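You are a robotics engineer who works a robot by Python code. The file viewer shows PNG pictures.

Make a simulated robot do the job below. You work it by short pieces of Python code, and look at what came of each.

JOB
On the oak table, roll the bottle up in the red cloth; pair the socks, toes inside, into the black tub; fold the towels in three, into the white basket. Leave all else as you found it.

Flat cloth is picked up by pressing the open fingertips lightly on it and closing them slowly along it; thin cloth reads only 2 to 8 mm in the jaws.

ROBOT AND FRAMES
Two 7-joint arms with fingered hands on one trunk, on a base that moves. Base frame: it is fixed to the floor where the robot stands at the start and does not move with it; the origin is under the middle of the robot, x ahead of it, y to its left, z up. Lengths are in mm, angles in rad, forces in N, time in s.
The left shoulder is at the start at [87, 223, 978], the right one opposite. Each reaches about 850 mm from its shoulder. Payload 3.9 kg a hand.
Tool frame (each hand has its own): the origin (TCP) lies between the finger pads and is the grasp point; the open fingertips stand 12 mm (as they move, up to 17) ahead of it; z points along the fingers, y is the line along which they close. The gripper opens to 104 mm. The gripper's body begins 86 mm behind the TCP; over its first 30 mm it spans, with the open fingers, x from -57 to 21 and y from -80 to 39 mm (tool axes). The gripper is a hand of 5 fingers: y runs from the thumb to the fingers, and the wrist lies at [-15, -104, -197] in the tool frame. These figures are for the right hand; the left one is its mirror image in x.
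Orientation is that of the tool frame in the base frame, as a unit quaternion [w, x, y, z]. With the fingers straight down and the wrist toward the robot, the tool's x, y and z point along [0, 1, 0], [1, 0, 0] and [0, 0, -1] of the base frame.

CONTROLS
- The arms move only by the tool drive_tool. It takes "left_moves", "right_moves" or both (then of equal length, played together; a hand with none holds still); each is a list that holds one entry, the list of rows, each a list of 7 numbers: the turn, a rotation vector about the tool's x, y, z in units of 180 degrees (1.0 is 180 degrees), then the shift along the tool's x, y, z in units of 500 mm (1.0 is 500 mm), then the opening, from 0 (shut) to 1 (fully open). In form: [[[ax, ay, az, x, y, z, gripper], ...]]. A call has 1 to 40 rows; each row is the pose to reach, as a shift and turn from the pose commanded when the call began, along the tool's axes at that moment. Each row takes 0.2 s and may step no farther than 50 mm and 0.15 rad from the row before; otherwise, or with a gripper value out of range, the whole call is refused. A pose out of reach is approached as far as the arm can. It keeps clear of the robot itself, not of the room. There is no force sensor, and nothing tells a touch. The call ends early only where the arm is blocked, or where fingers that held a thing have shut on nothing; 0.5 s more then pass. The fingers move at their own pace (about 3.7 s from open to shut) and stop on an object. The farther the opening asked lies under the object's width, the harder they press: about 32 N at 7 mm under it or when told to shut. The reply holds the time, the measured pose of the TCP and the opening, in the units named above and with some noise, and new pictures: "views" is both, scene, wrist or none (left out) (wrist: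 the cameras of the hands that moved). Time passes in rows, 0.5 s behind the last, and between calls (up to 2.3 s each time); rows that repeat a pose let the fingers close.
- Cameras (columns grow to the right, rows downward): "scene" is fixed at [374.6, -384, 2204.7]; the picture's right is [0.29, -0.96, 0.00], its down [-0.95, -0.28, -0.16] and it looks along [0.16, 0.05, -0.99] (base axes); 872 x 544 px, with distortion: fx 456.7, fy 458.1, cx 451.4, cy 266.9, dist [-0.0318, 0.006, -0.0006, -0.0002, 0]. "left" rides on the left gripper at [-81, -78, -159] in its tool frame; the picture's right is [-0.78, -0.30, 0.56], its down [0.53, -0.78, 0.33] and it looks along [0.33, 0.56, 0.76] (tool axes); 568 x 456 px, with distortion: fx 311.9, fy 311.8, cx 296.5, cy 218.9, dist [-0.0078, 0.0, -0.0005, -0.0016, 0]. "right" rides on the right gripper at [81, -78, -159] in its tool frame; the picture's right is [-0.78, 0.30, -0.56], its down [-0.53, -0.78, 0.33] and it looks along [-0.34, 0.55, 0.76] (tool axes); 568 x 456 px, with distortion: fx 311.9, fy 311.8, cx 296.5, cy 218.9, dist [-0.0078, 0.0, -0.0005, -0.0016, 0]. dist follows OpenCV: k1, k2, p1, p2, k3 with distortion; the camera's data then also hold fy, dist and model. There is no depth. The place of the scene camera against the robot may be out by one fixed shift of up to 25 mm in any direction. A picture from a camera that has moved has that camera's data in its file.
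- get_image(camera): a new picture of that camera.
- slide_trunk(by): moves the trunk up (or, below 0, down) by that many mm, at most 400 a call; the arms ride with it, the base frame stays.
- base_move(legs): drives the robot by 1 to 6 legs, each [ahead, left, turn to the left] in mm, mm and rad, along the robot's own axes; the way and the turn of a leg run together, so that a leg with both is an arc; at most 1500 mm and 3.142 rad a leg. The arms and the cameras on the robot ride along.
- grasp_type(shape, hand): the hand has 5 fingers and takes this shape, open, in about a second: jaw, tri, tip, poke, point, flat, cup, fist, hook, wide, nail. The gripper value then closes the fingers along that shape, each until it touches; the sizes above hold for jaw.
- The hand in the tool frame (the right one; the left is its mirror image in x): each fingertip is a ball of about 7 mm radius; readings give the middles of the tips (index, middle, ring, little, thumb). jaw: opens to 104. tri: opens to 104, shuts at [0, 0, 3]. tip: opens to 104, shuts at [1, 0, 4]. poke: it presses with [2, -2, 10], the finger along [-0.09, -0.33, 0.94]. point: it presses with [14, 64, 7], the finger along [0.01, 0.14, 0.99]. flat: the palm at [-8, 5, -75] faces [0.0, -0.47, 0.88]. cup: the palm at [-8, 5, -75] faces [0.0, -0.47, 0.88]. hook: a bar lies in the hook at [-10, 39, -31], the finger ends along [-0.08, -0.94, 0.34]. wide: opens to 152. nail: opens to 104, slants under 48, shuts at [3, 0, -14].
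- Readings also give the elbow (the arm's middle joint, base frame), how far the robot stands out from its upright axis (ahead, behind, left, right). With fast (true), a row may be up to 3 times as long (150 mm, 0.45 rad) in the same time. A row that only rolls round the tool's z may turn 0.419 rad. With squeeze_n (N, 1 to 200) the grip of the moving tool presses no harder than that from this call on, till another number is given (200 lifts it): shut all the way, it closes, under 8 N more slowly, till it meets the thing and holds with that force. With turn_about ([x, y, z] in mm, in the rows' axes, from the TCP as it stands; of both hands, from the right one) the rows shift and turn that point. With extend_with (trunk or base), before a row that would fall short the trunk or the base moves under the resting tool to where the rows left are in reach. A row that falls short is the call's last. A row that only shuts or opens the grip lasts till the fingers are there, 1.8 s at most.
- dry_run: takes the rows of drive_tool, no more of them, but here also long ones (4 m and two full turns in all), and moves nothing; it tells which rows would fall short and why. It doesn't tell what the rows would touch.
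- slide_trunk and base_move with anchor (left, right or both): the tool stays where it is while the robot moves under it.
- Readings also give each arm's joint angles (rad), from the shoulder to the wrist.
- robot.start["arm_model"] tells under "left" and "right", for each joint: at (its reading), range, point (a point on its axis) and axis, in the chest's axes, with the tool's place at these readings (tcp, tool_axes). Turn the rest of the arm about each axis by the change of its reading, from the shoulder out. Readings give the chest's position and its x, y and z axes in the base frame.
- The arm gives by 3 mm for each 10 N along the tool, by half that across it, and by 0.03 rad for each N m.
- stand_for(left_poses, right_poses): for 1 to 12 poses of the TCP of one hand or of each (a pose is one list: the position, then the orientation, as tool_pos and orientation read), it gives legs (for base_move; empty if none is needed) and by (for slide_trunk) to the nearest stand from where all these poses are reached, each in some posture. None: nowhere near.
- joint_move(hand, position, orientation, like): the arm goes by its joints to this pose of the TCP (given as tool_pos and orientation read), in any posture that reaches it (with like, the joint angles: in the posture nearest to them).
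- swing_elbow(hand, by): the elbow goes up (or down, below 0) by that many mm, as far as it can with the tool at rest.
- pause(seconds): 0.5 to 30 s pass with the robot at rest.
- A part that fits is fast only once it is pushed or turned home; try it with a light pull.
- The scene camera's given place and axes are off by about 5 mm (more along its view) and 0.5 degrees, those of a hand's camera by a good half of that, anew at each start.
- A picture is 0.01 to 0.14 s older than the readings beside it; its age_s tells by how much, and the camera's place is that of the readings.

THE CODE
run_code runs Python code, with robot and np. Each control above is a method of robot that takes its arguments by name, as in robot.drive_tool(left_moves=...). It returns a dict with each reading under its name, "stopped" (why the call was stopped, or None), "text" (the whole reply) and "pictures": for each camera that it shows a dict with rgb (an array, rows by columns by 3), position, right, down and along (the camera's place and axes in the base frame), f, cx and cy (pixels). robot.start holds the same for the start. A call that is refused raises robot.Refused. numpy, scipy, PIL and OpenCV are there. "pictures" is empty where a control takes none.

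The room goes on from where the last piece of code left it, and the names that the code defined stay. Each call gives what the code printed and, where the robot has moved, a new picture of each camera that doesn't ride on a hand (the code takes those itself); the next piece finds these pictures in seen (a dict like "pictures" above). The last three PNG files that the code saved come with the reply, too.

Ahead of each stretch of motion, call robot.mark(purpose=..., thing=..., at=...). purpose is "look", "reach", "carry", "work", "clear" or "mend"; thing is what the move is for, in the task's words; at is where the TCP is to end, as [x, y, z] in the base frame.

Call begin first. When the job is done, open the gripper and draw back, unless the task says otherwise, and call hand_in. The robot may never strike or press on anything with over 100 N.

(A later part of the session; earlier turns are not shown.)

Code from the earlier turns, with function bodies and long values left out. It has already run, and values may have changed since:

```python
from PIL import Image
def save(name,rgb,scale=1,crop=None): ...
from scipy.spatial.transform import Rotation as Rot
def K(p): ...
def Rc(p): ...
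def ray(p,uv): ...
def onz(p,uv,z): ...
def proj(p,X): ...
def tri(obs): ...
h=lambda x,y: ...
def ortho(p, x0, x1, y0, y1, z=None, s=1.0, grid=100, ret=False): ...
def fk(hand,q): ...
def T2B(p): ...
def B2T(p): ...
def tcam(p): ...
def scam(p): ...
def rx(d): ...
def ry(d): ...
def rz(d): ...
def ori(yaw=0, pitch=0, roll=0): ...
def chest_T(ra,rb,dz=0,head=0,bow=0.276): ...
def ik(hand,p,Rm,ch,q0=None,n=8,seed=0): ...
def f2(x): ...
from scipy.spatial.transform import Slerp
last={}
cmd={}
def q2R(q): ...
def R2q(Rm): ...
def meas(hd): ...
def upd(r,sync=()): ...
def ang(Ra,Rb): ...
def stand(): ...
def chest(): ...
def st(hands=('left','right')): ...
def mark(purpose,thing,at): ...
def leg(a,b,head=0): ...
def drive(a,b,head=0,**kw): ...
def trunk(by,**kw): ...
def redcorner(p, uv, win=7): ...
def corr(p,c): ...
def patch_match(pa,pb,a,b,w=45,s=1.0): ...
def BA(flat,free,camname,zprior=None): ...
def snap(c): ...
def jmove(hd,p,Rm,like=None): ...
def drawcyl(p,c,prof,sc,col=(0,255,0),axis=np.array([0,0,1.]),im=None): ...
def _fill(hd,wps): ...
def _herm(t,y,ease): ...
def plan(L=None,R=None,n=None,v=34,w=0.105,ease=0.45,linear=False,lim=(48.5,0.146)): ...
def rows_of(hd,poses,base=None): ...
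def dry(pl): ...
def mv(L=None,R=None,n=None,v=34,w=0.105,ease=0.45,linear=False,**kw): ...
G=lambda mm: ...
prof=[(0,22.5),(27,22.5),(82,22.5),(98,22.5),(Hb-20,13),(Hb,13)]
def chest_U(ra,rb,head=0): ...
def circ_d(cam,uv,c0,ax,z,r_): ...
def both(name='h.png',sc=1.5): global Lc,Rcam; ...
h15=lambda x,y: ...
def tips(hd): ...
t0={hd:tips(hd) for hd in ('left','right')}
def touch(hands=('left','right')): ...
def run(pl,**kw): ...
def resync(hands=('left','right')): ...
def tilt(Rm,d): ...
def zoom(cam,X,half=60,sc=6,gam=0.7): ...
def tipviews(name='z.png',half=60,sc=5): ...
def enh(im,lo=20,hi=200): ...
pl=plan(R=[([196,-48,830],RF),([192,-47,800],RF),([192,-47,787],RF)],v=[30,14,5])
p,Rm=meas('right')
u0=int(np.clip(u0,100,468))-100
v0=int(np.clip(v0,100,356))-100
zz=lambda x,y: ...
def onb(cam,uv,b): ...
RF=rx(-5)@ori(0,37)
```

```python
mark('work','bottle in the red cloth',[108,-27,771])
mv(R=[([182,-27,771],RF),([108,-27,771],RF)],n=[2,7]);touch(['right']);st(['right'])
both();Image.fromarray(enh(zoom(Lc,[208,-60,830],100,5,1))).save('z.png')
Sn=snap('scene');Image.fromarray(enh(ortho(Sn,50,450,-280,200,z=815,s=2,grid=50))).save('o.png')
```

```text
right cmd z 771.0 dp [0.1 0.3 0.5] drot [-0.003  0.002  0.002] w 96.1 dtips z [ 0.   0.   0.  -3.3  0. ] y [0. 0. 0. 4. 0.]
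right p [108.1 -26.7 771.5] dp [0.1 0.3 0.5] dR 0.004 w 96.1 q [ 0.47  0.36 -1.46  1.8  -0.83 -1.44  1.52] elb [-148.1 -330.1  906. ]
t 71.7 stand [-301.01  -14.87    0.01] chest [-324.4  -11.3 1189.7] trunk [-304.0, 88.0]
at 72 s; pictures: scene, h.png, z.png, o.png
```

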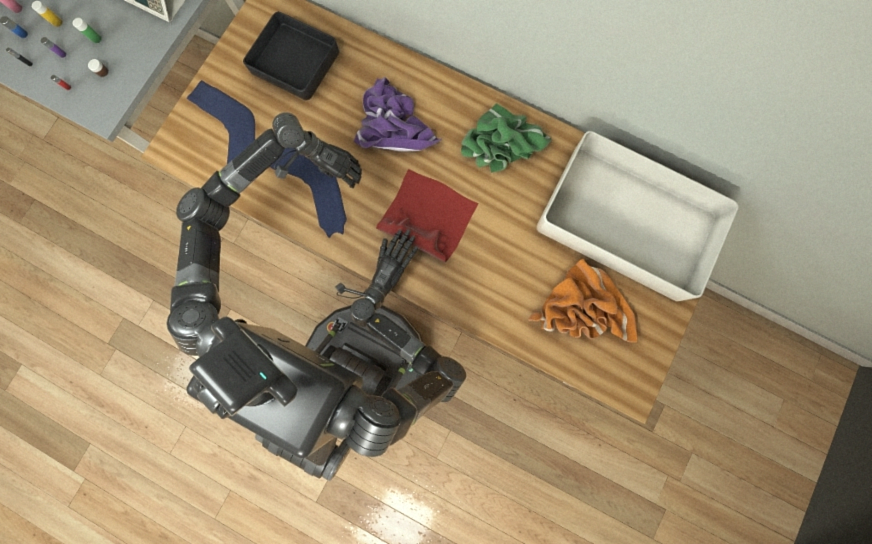

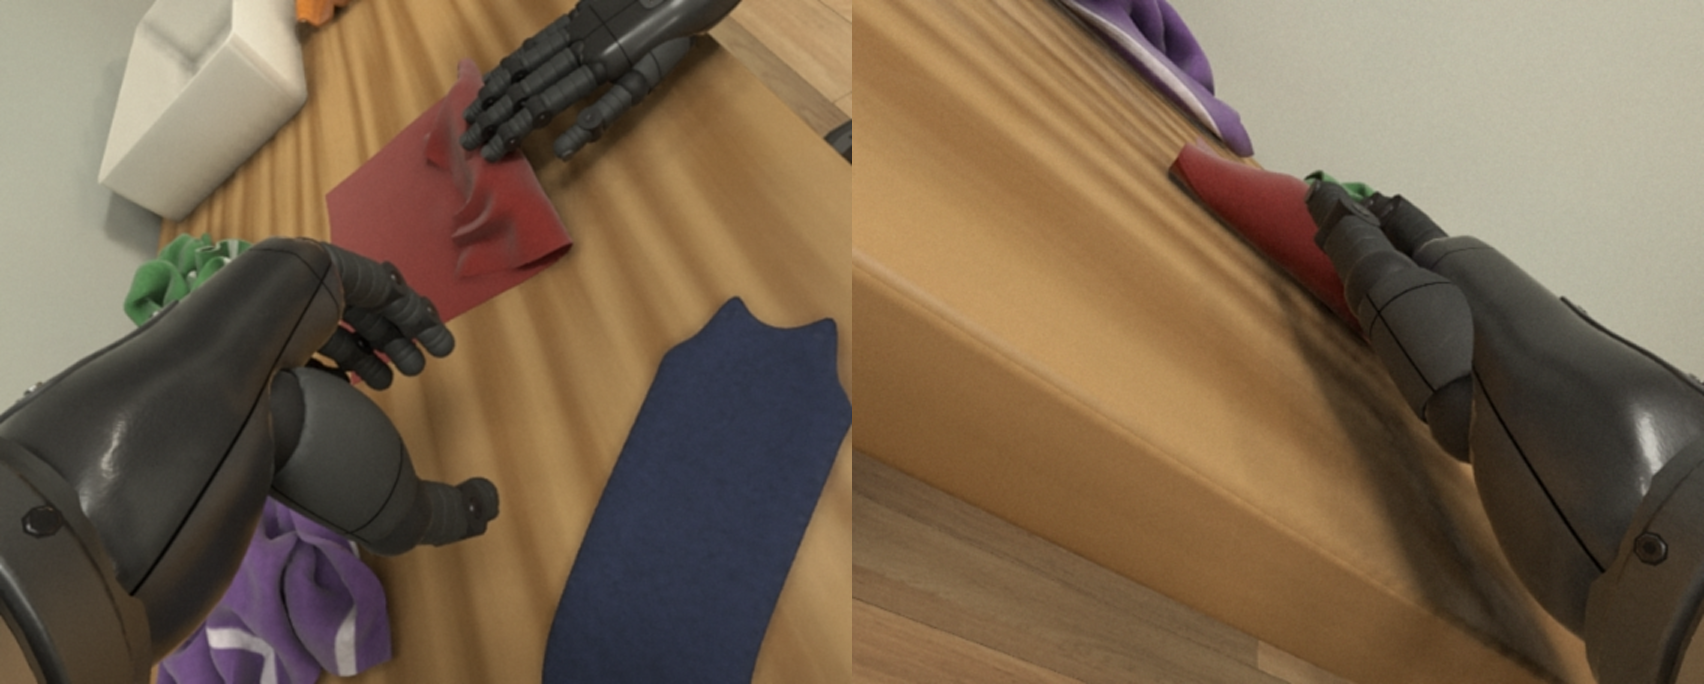

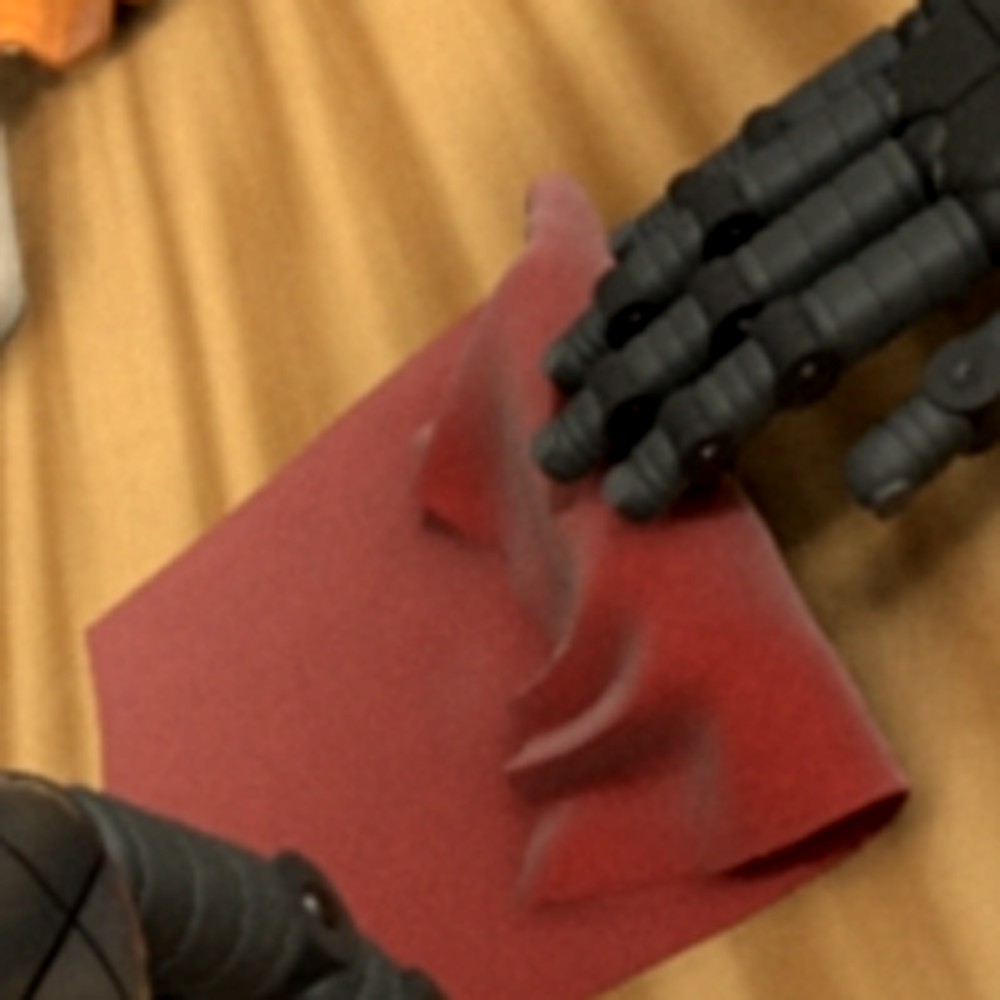

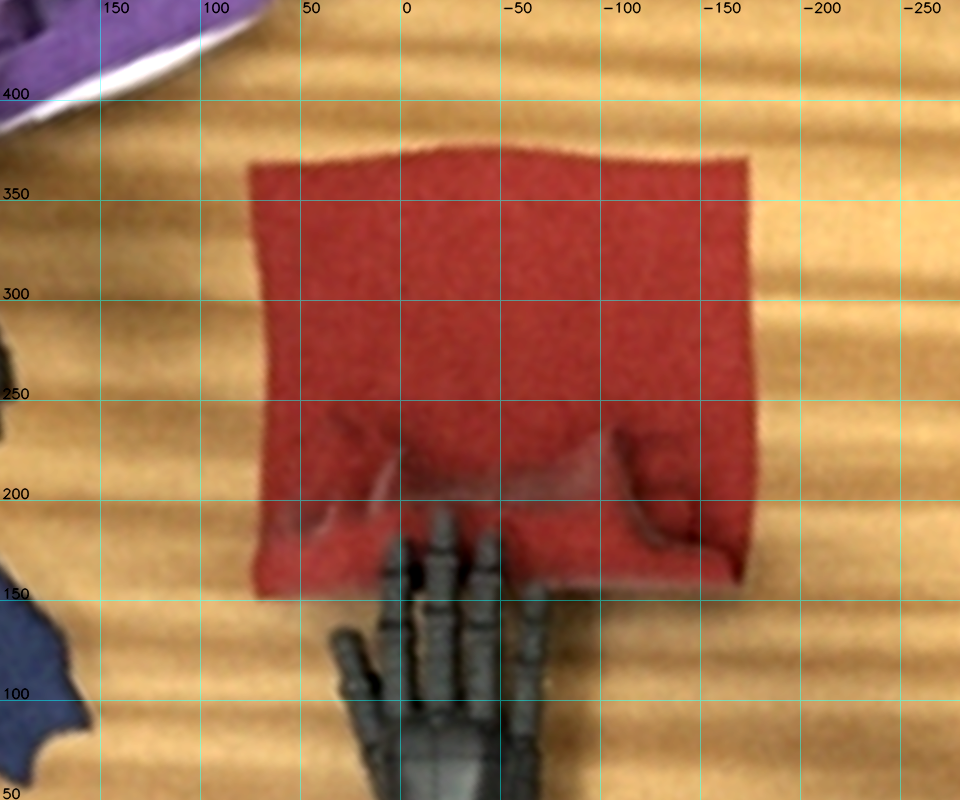

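```python
mark('work','bottle in the red cloth',[268,-27,770])
mv(R=[([116,-27,770],RF),([215,-27,770],RF)],n=[2,9]);touch(['right'])
def rollview():
    both();Image.fromarray(enh(zoom(Lc,[260,-50,820],100,5,1))).save('z.png')
    global Sn
    Sn=snap('scene');Image.fromarray(enh(ortho(Sn,100,500,-280,200,z=815,s=2,grid=50))).save('o.png')
rollview()
```

```text
right cmd z 770.0 dp [-0.1  0.3  0.9] drot [-0.004  0.005  0.005] w 0.0 dtips z [ 1.5  0.   0.  -3.3 -0.9] y [-0.2  0.   0.   4.   1.1]
at 74 s; pictures: scene, h.png, z.png, o.png
```

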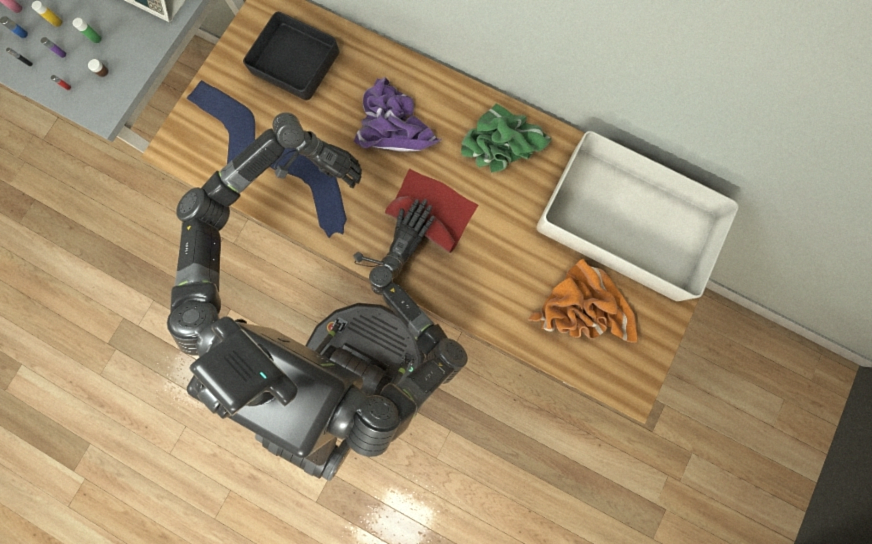

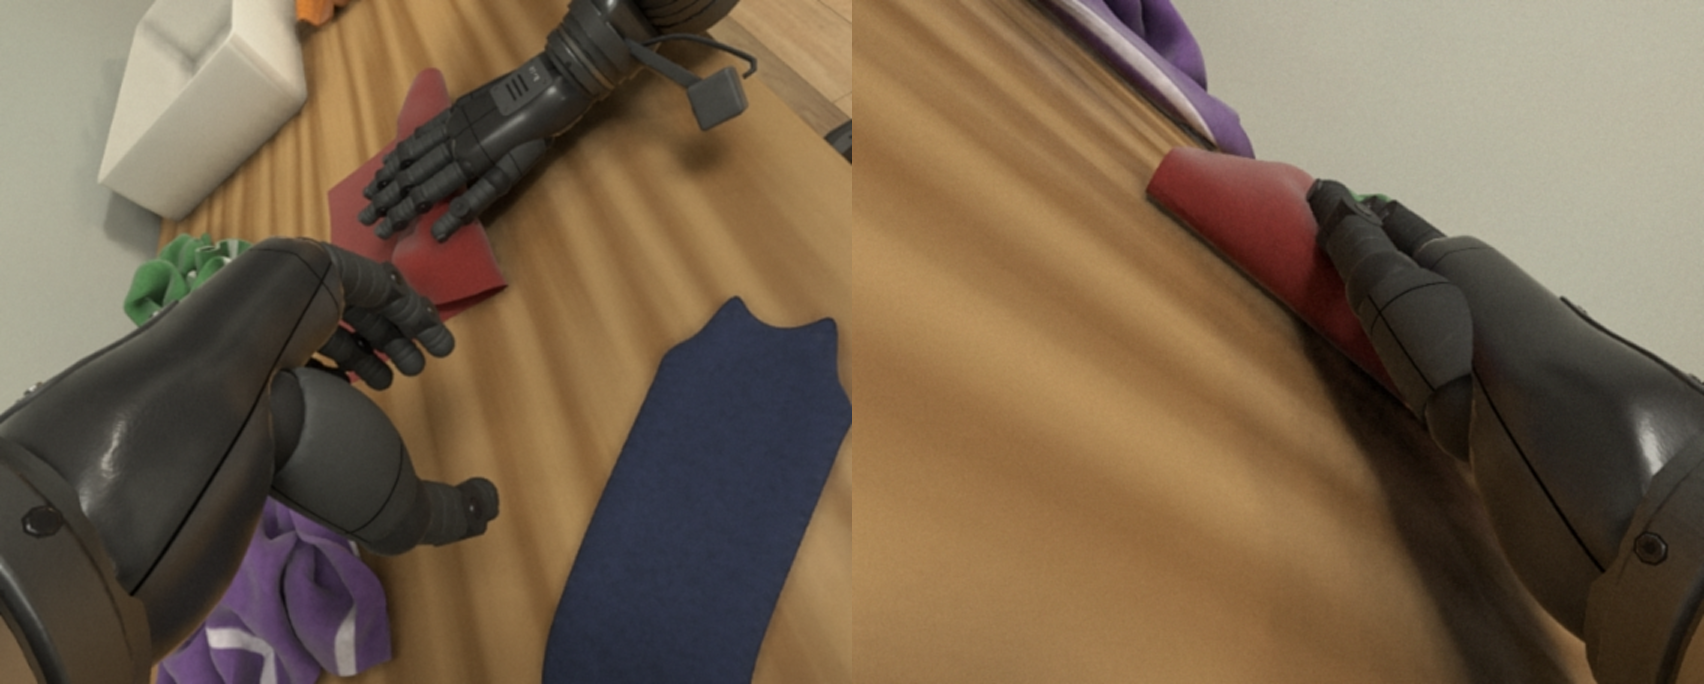

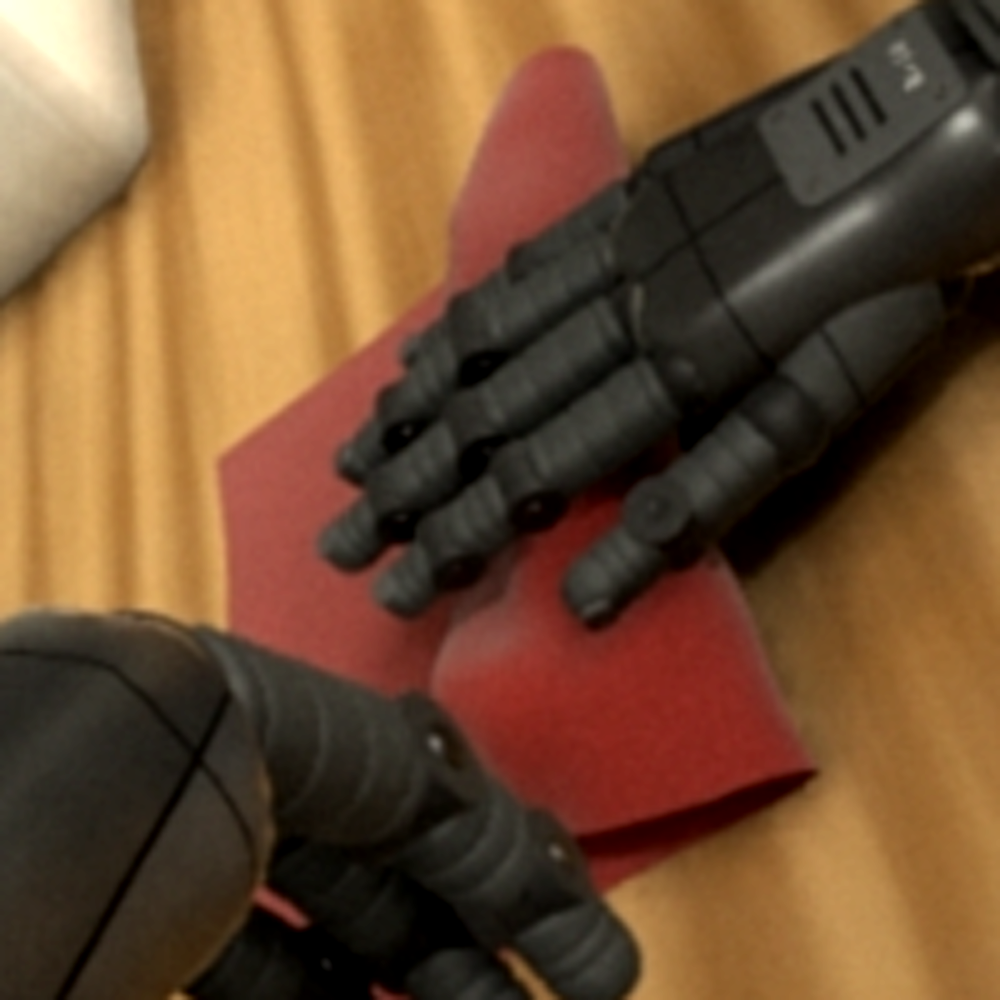

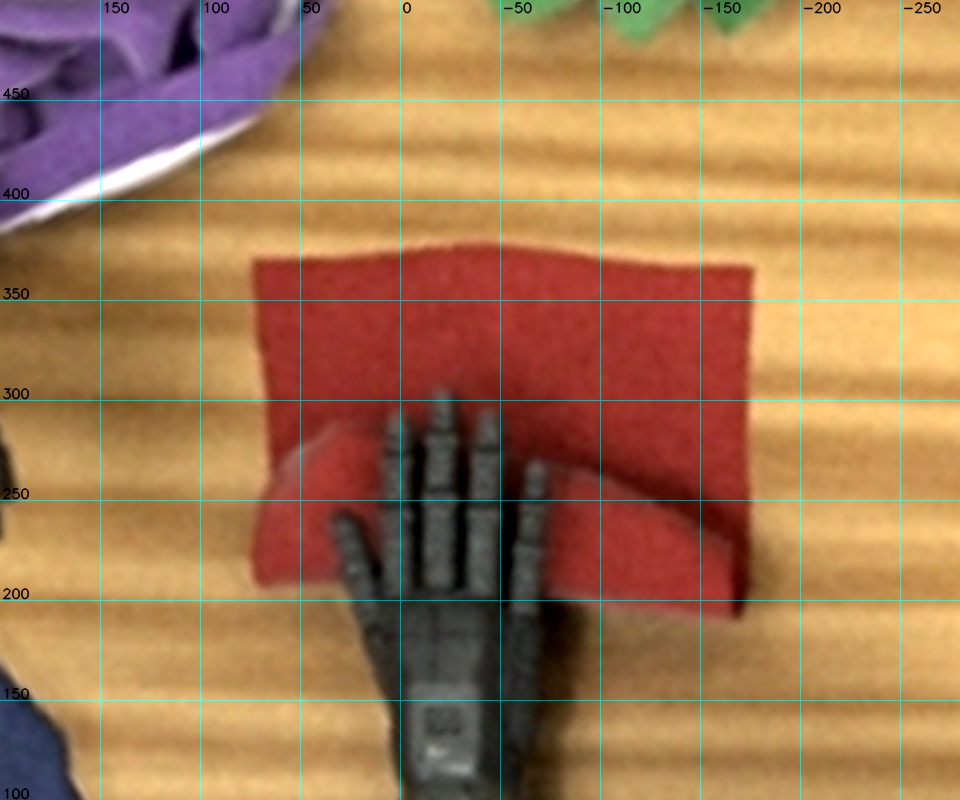

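```python
mv(R=[([268,-27,770.5],rz(5)@RF)],n=[6]);touch(['right'])
rollview()
```

```text
right cmd z 770.5 dp [0.3 0.2 2.8] drot [-0.006 -0.003 -0.   ] w 0.0 dtips z [ 1.5  0.   0.  -3.3  0.9] y [-0.2  0.   0.   4.   0.9]
at 76 s; pictures: scene, h.png, z.png, o.png
```

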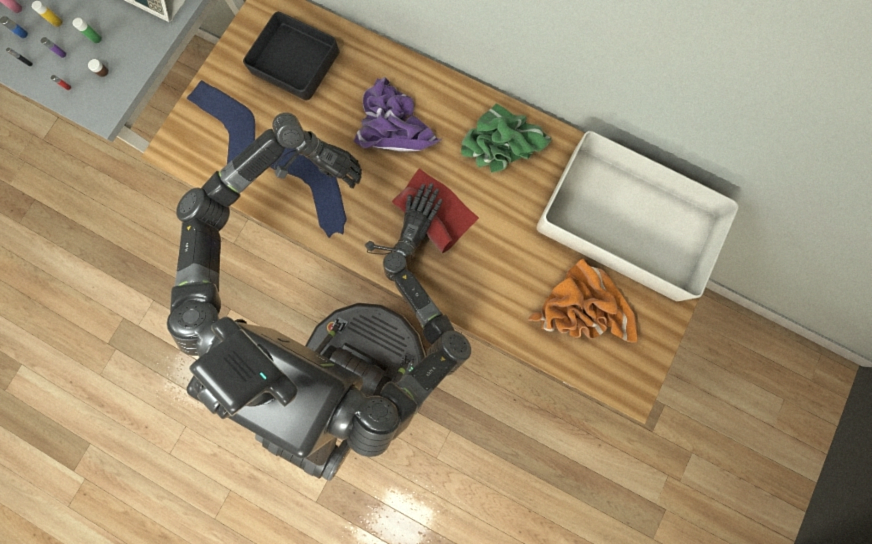

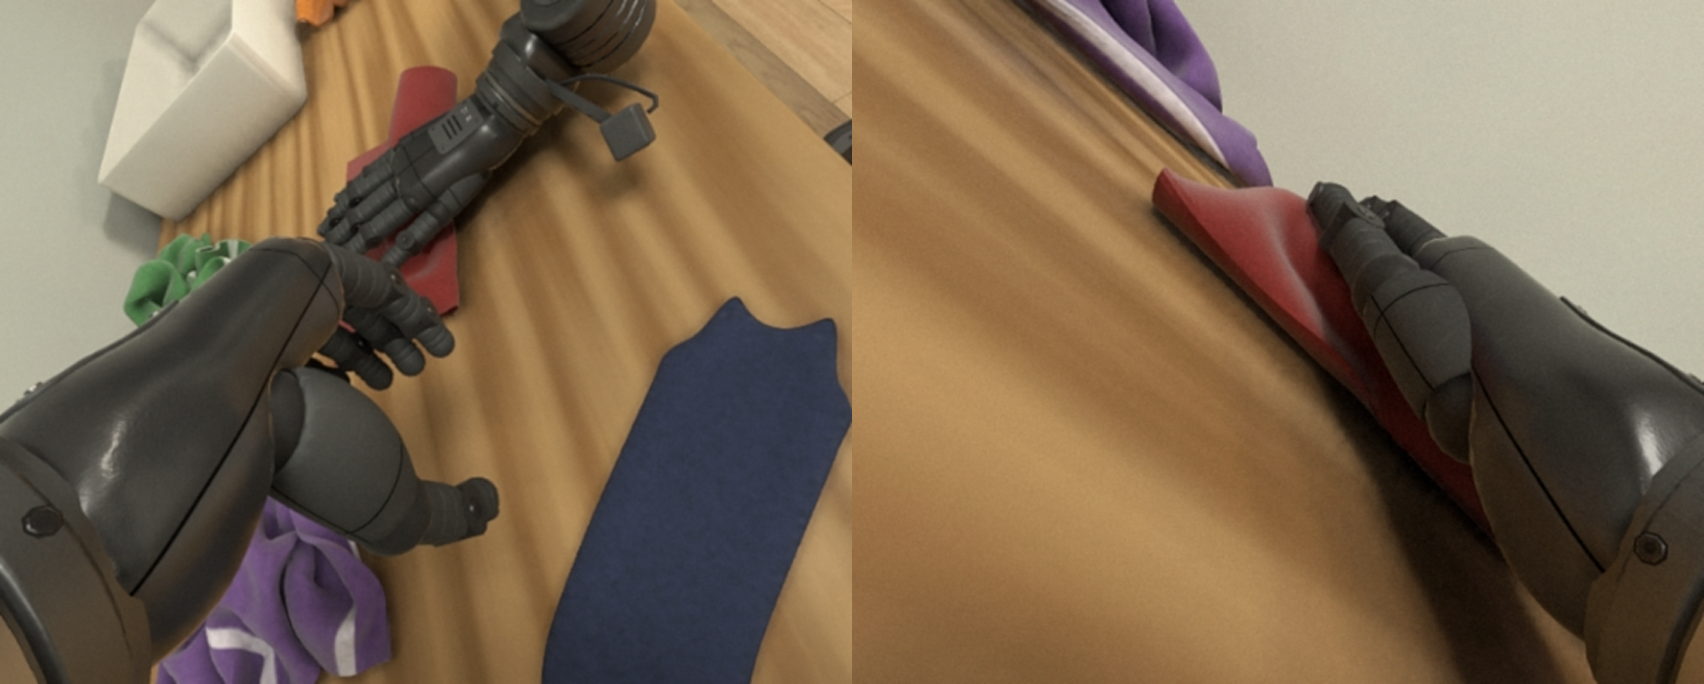

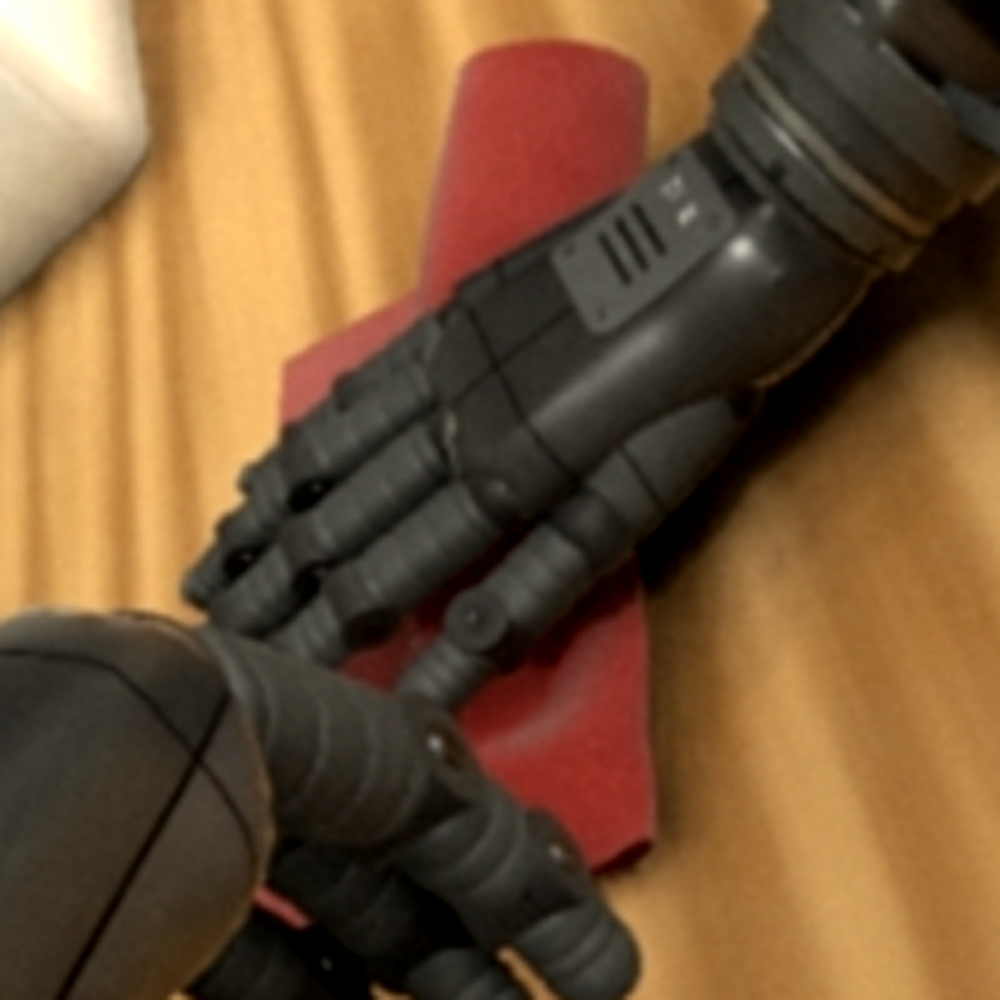

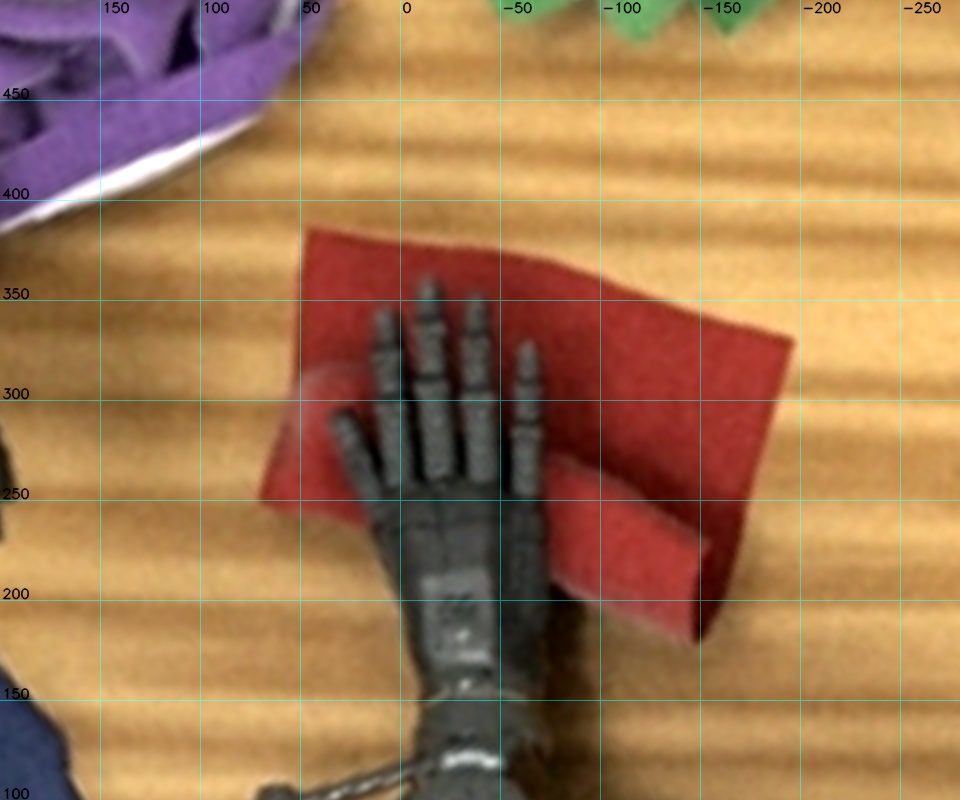

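```python
mark('reach','bottle in the red cloth',[175,-30,775])
mv(R=[([266,-27,790],),([230,-26,808],),([165,-22,806],rz(-12)@RF)],v=[10,20,22]);touch(['right'])
rollview()
```

```text
right cmd z 806.0 dp [-0.6  0.2  0.9] drot [-0.003  0.007  0.002] w 0.0 dtips z [ 1.5  0.   0.  -3.3 -0.2] y [-0.2  0.   0.   4.   0.3]
at 78 s; pictures: scene, h.png, z.png, o.png
```

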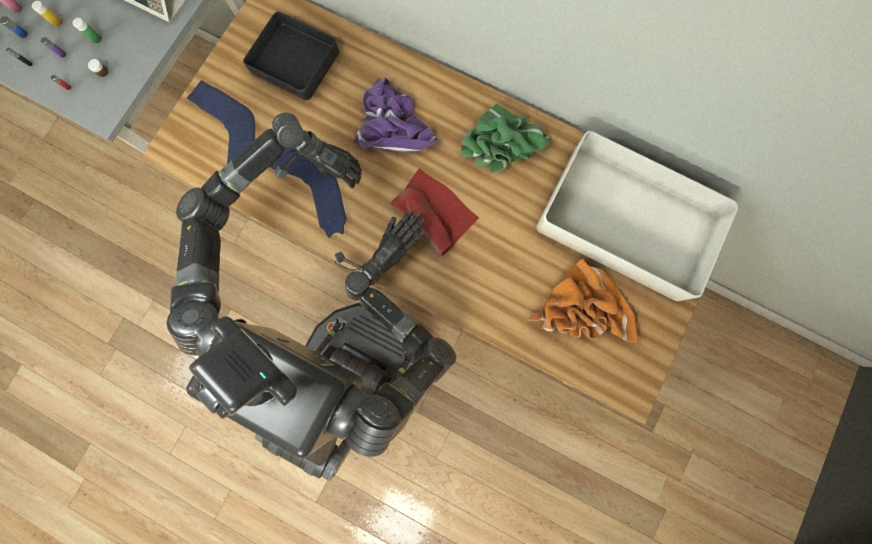

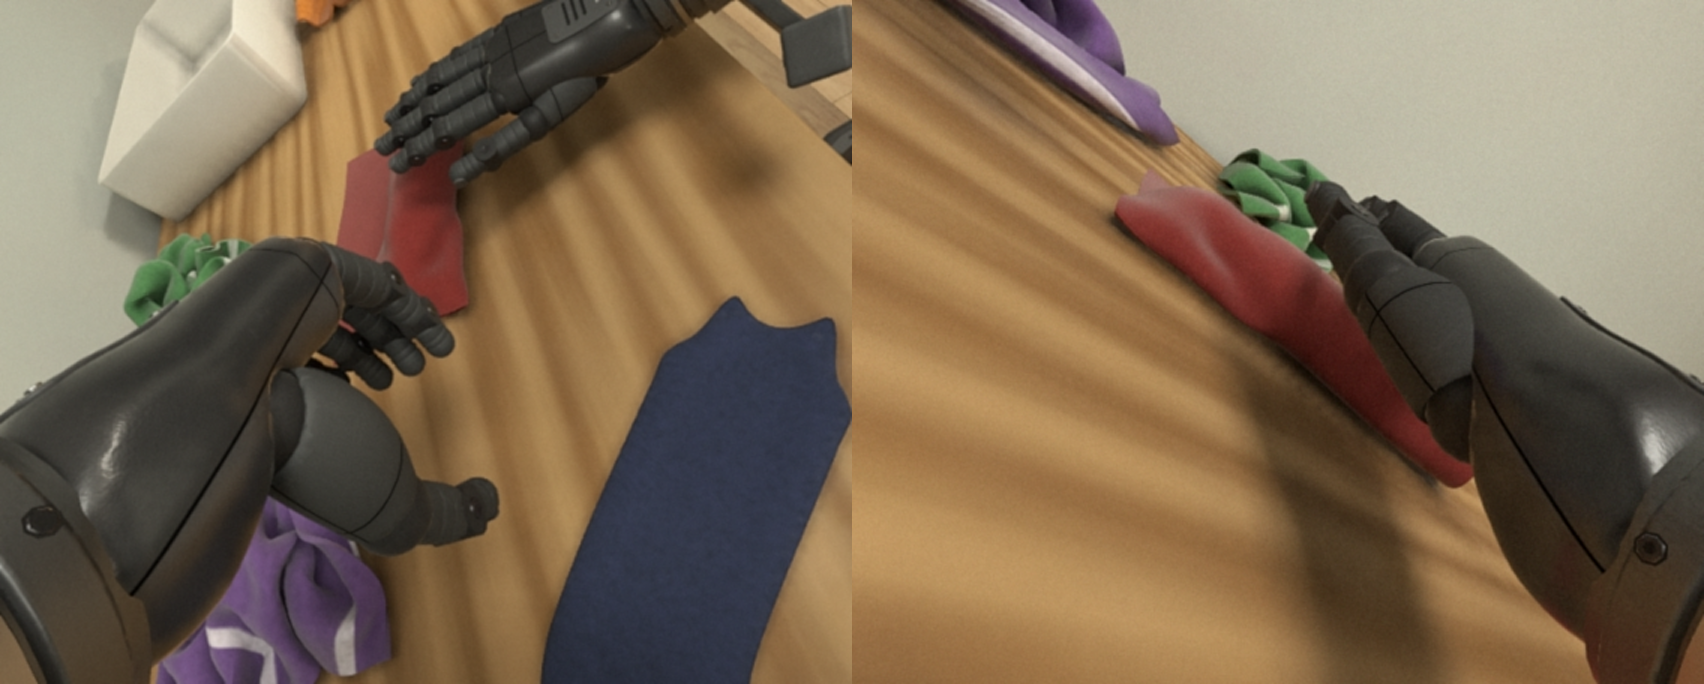

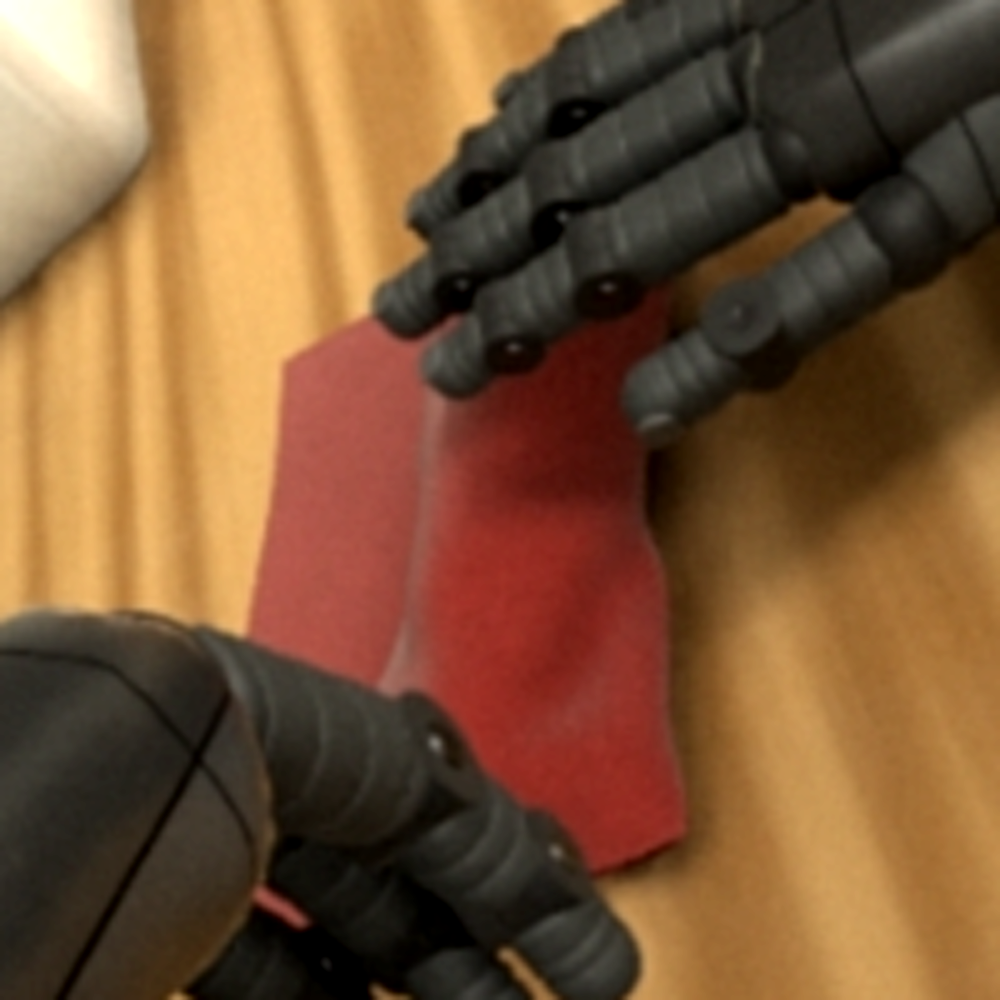

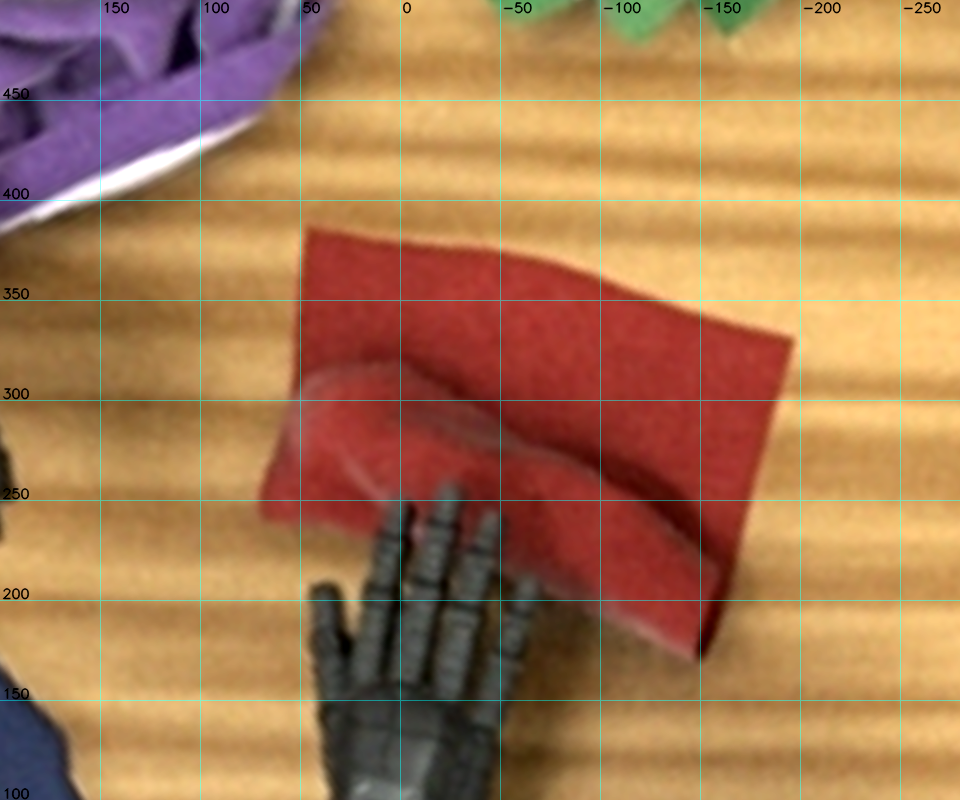

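```python
def showfit(c0,deg,name='a2.png'):
    ax=rz(deg)@np.array([0,1.,0]);c0=np.array(c0,float)
    def cr(cam,sc,half):
        im=drawcyl(cam,c0,prof,sc,axis=ax);u,v=((proj(cam,c0+ax*70)[0]+.5)*sc).astype(int)
        u=int(np.clip(u,half,im.shape[1]-half));v=int(np.clip(v,half,im.shape[0]-half));return enh(im[v-half:v+half,u-half:u+half])
    Image.fromarray(np.hstack([cr(Lc,4,320),cr(Rcam,2,320),cr(Sn,7,320)])).save(name)
showfit([224,-110,824],-22)
```

```text
at 78 s; pictures: a2.png
```

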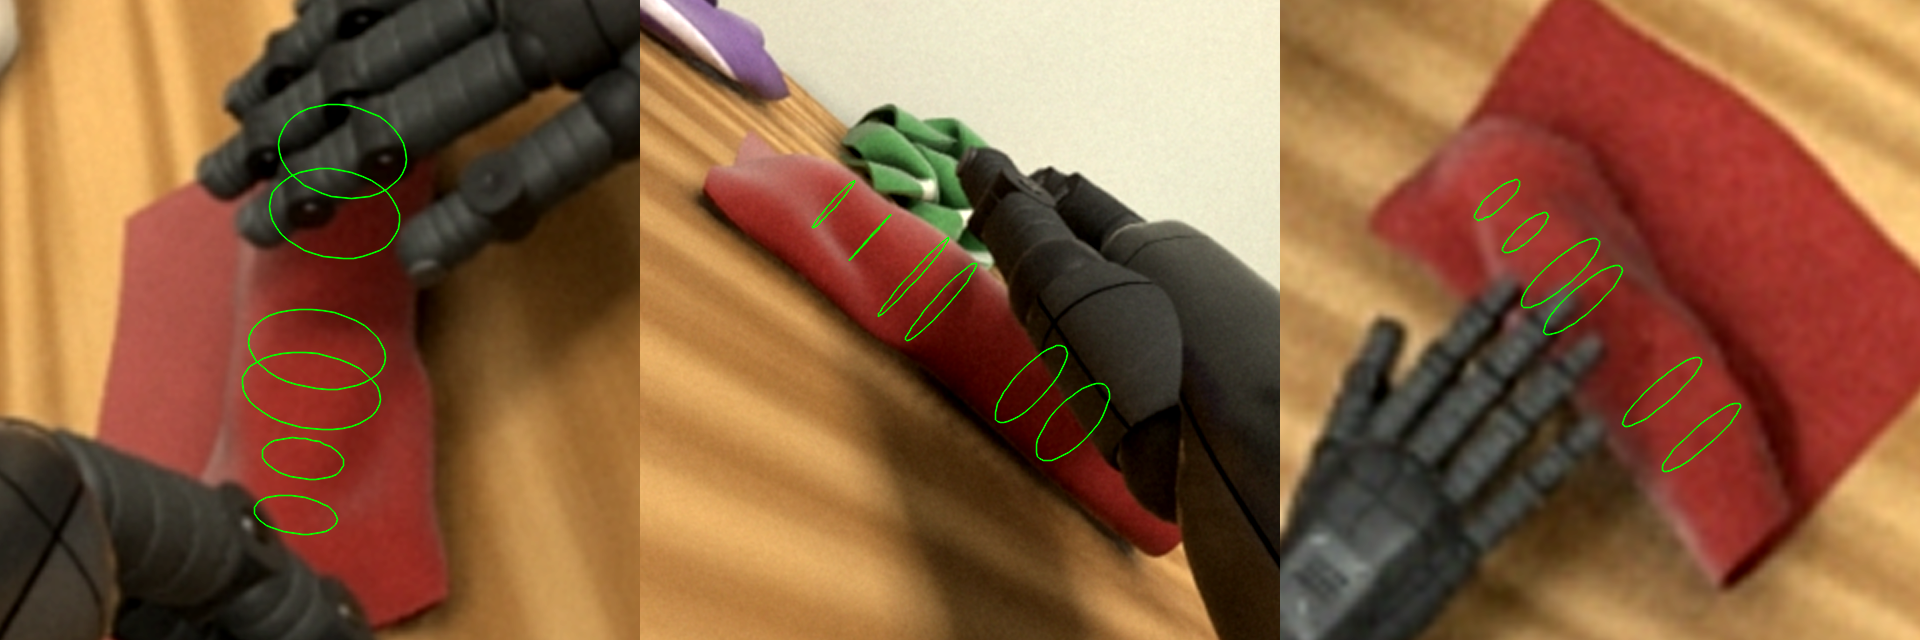

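```python
print(tips('right'))
uh=np.array([0,0.882,0.471]);nh=np.array([0,-0.471,0.882]);palm=np.array([-8,5,-75.])
def edgeR(deg,up=2):
    d=rz(deg)@np.array([1.,0,0]);lft=rz(deg)@np.array([0,1.,0])
    M=np.column_stack([[0,0,1.],d,lft])@np.column_stack([[1.,0,0],uh,nh]).T
    return Rot.from_rotvec(-np.radians(up)*lft).as_matrix()@M
RE=edgeR(-19);print(np.linalg.det(RE))
ct=palm+72*uh+2*nh;ct[0]=-62
pE=np.array([243.5,-62,851])-RE@ct;print(pE)
dE=rz(-19)@np.array([1.,0,0])
Rmid=Slerp([0,1],Rot.from_matrix([cmd['right'][1],RE]))(0.5).as_matrix()
pl=plan(R=[([172,-2,893],Rmid),(pE+[0,0,22],RE),(pE+[0,0,2],RE)],v=[30,30,6])
# clearance of the little finger on the way
for p_,R_,g_ in pl['right']: print((p_+R_@tips('right')[3]),(p_+R_@np.array([-15,-104,-197.])))
r=dry(pl)
r=robot.dry_run(right_moves=[rows_of('right',[(pE+[0,0,20],RE,1.),(pE,RE,1.),(pE+dE*130,RE,1.),(pE+dE*260,RE,1.)])]);print(r['text'])
```

```text
[[ 11.6  96.2 -23.6]
 [-10.3 105.9 -19.5]
 [-33.2  96.8 -24.2]
 [-55.   76.1 -36.2]
 [ 40.9  56.4 -47.4]]
0.999765
[224.3  14.9 911.5]
[192.7 -80.4 888.9] [-34.4   8.9 907.8]
[192.1 -84.2 894.1] [-35.6   2.7 916.2]
[191.5 -88.4 899.7] [-36.9  -4.5 925.5]
[191.1 -92.3 904.9] [-38.3 -12.3 934.5]
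[191.  -95.5 909.2] [-39.4 -20.1 942.1]
[191.4 -97.6 911.9] [-40.3 -27.3 947.7]
[192.1 -98.6 912.8] [-40.7 -33.5 950.7]
[193.4 -98.6 911.5] [-40.5 -38.4 950.9]
[196.9 -97.5 908.2] [-38.2 -42.6 948.4]
[203.7 -94.9 903.3] [-32.7 -46.3 943.7]
[212.9 -90.7 897.6] [-24.9 -48.4 937.4]
[223.2 -84.9 892. ] [-15.7 -48.9 930.4]
[233.6 -78.4 887.1] [ -6.5 -47.8 923.4]
[242.6 -72.3 883.4] [  1.7 -45.8 917.6]
[249.  -67.8 881.1] [  7.6 -43.9 913.6]
[251.4 -66.  880.3] [  9.8 -43.2 912.1]
[251.4 -66.  877.6] [  9.8 -43.2 909.4]
[251.4 -66.  871.4] [  9.8 -43.2 903.2]
[251.4 -66.  864.7] [  9.8 -43.2 896.5]
[251.4 -66.  860.3] [  9.8 -43.2 892.1]
20 rows; dry: every row is in reach
right fingertips at the last pose, as now bent (base frame): [[745.0, -214.0, 929.0], [755.0, -221.0, 906.0], [747.0, -216.0, 884.0], [726.0, -205.0, 861.0], [703.0, -192.0, 956.0]]
right hand would fall short: row 4 (row 4: the arm would meet the robot's body; short by 121.0 mm and 0.0 rad; another posture of the arm reaches the last pose; with extend_with the robot looks for a place from which the rows are in reach)
right fingertips at the last pose, as now bent (base frame): [[970.0, -343.0, 927.0], [981.0, -349.0, 905.0], [972.0, -345.0, 882.0], [952.0, -334.0, 859.0], [929.0, -321.0, 955.0]]
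at 78 s; pictures: scene
```

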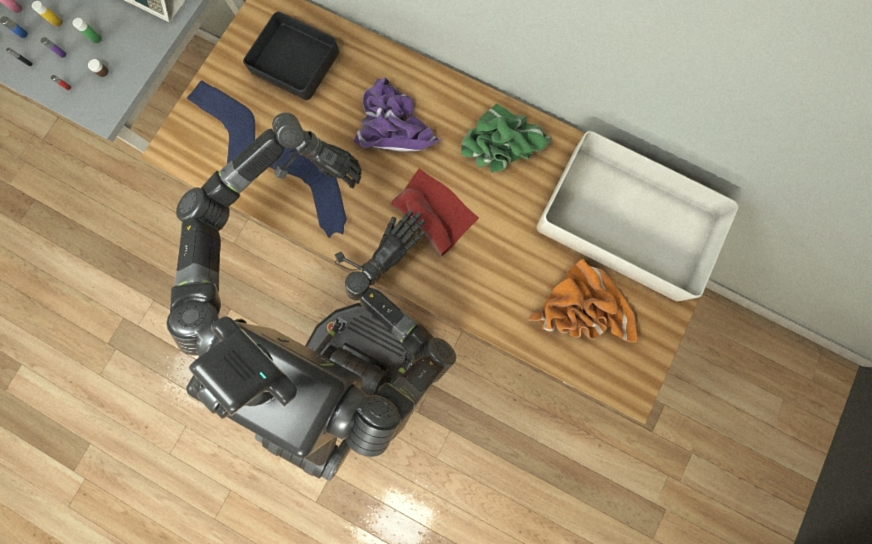

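```python
uh/=np.linalg.norm(uh);nh/=np.linalg.norm(nh)
ct=palm+72*uh+2*nh;ct[0]=-62
for deg in (-19,-8,3):
    RE=edgeR(deg);s0=52+ (deg+19)*0.7
    pE=np.array([224,-110,851])+rz(-22)@np.array([0,s0,0])-RE@ct
    seq=[(pE+[0,0,20],RE,1.),(pE,RE,1.)]+[(pE+dE*k,RE,1.) for k in range(26,261,26)]
    r=robot.dry_run(right_moves=[rows_of('right',seq)]);print(deg,r['text'][:330])
    q=np.array(last['right_joint angles'])
    for k in (0,130,260):
        x=ik('right',pE+dE*k,RE,chest(),q0=q,n=1);q=x['q'];print('  ',k,round(x['err']),f2(q),x['elbow'])
```

```text
-19 right hand would fall short: row 8, 9, 10, 11, 12 (row 8: joint 7 at its end (1 is at the shoulder); short by 16.0 mm and 0.0 rad; another posture of the arm reaches the last pose; with extend_with the robot looks for a place from which the rows are in reach)
right fingertips at the last pose, as now bent (base frame): [[970.0, 
   0 0 [ 0.04 -0.15 -0.45  1.64 -1.4  -0.36  2.8 ] [-262.3 -175.3  866.3]
   130 0 [ 0.35 -0.34  0.01  1.25 -0.41  0.01  1.64] [-168.4 -122.5  902.3]
   260 0 [ 0.91 -0.15 -0.09  0.39  0.23  0.34  1.31] [ -23.5 -180.6  997.1]
-8 every row is in reach
right fingertips at the last pose, as now bent (base frame): [[977.0, -331.0, 927.0], [988.0, -335.0, 905.0], [979.0, -332.0, 882.0], [957.0, -325.0, 860.0], [932.0, -317.0, 955.0]]
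   0 0 [ 0.01 -0.15 -0.34  1.69 -0.39 -0.12  1.8 ] [-272.6 -179.7  865. ]
   130 0 [ 0.38 -0.05 -0.28  1.29  0.08 -0.04  1.53] [-154.7 -209.9  888.2]
   260 0 [ 0.95  0.04 -0.77  0.44  0.6   0.35  1.6 ] [ -15.6 -231.5 1000.8]
3 every row is in reach
right fingertips at the last pose, as now bent (base frame): [[982.0, -319.0, 927.0], [994.0, -321.0, 905.0], [985.0, -320.0, 883.0], [962.0, -317.0, 860.0], [935.0, -314.0, 955.0]]
   0 0 [ 0.11  0.11 -0.48  1.7   0.04 -0.12  1.65] [-241.5 -259.8  864.3]
   130 0 [ 0.5   0.23 -0.61  1.27  0.54  0.04  1.45] [-122.8 -295.   910. ]
   260 0 [ 1.09  0.02 -1.33  0.14  0.62  0.61  2.13] [   3.8 -218.8 1033. ]
at 78 s; pictures: scene
```

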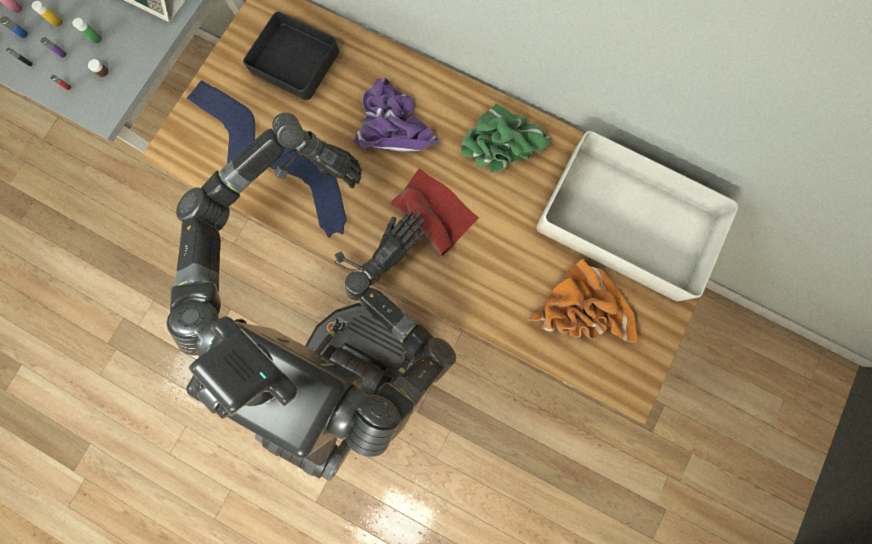

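```python
RE=edgeR(-8);pE=np.array([224,-110,851])+rz(-22)@np.array([0,68,0])-RE@ct;print(pE)
Rmid=Slerp([0,1],Rot.from_matrix([cmd['right'][1],RE]))(0.5).as_matrix()
mark('reach','bottle in the red cloth',pE)
pl=plan(R=[([178,5,885],Rmid),(pE+[0,0,20],RE),(pE+[0,0,-2],RE)],v=[30,30,6])
print(min((p_+R_@tips('right')[3])[2] for p_,R_,g_ in pl['right'][:-4]))
dry(pl);t0['right']=tips('right');run(pl);touch(['right']);st(['right'])
rollview()
```

```text
[215.9  24.9 911.5]
878.3096399199982
20 rows; dry: every row is in reach
right fingertips at the last pose, as now bent (base frame): [[755.0, -195.0, 925.0], [767.0, -199.0, 902.0], [758.0, -197.0, 880.0], [735.0, -190.0, 857.0], [710.0, -182.0, 952.0]]
right cmd z 909.5 dp [-0.4  0.1  0.7] drot [-0.003 -0.001  0.   ] w 0.0 dtips z [0. 0. 0. 0. 0.] y [0. 0. 0. 0. 0.]
right p [215.5  25.1 910.2] dp [-0.4  0.1  0.7] dR 0.003 w 0.0 q [ 0.23  0.18 -0.75  1.67 -1.15 -0.48  2.94] elb [-206.5 -280.1  873. ]
t 82.7 stand [-301.01  -14.87    0.01] chest [-324.4  -11.2 1189.4] trunk [-304.0, 88.0]
at 83 s; pictures: scene, h.png, z.png, o.png
```

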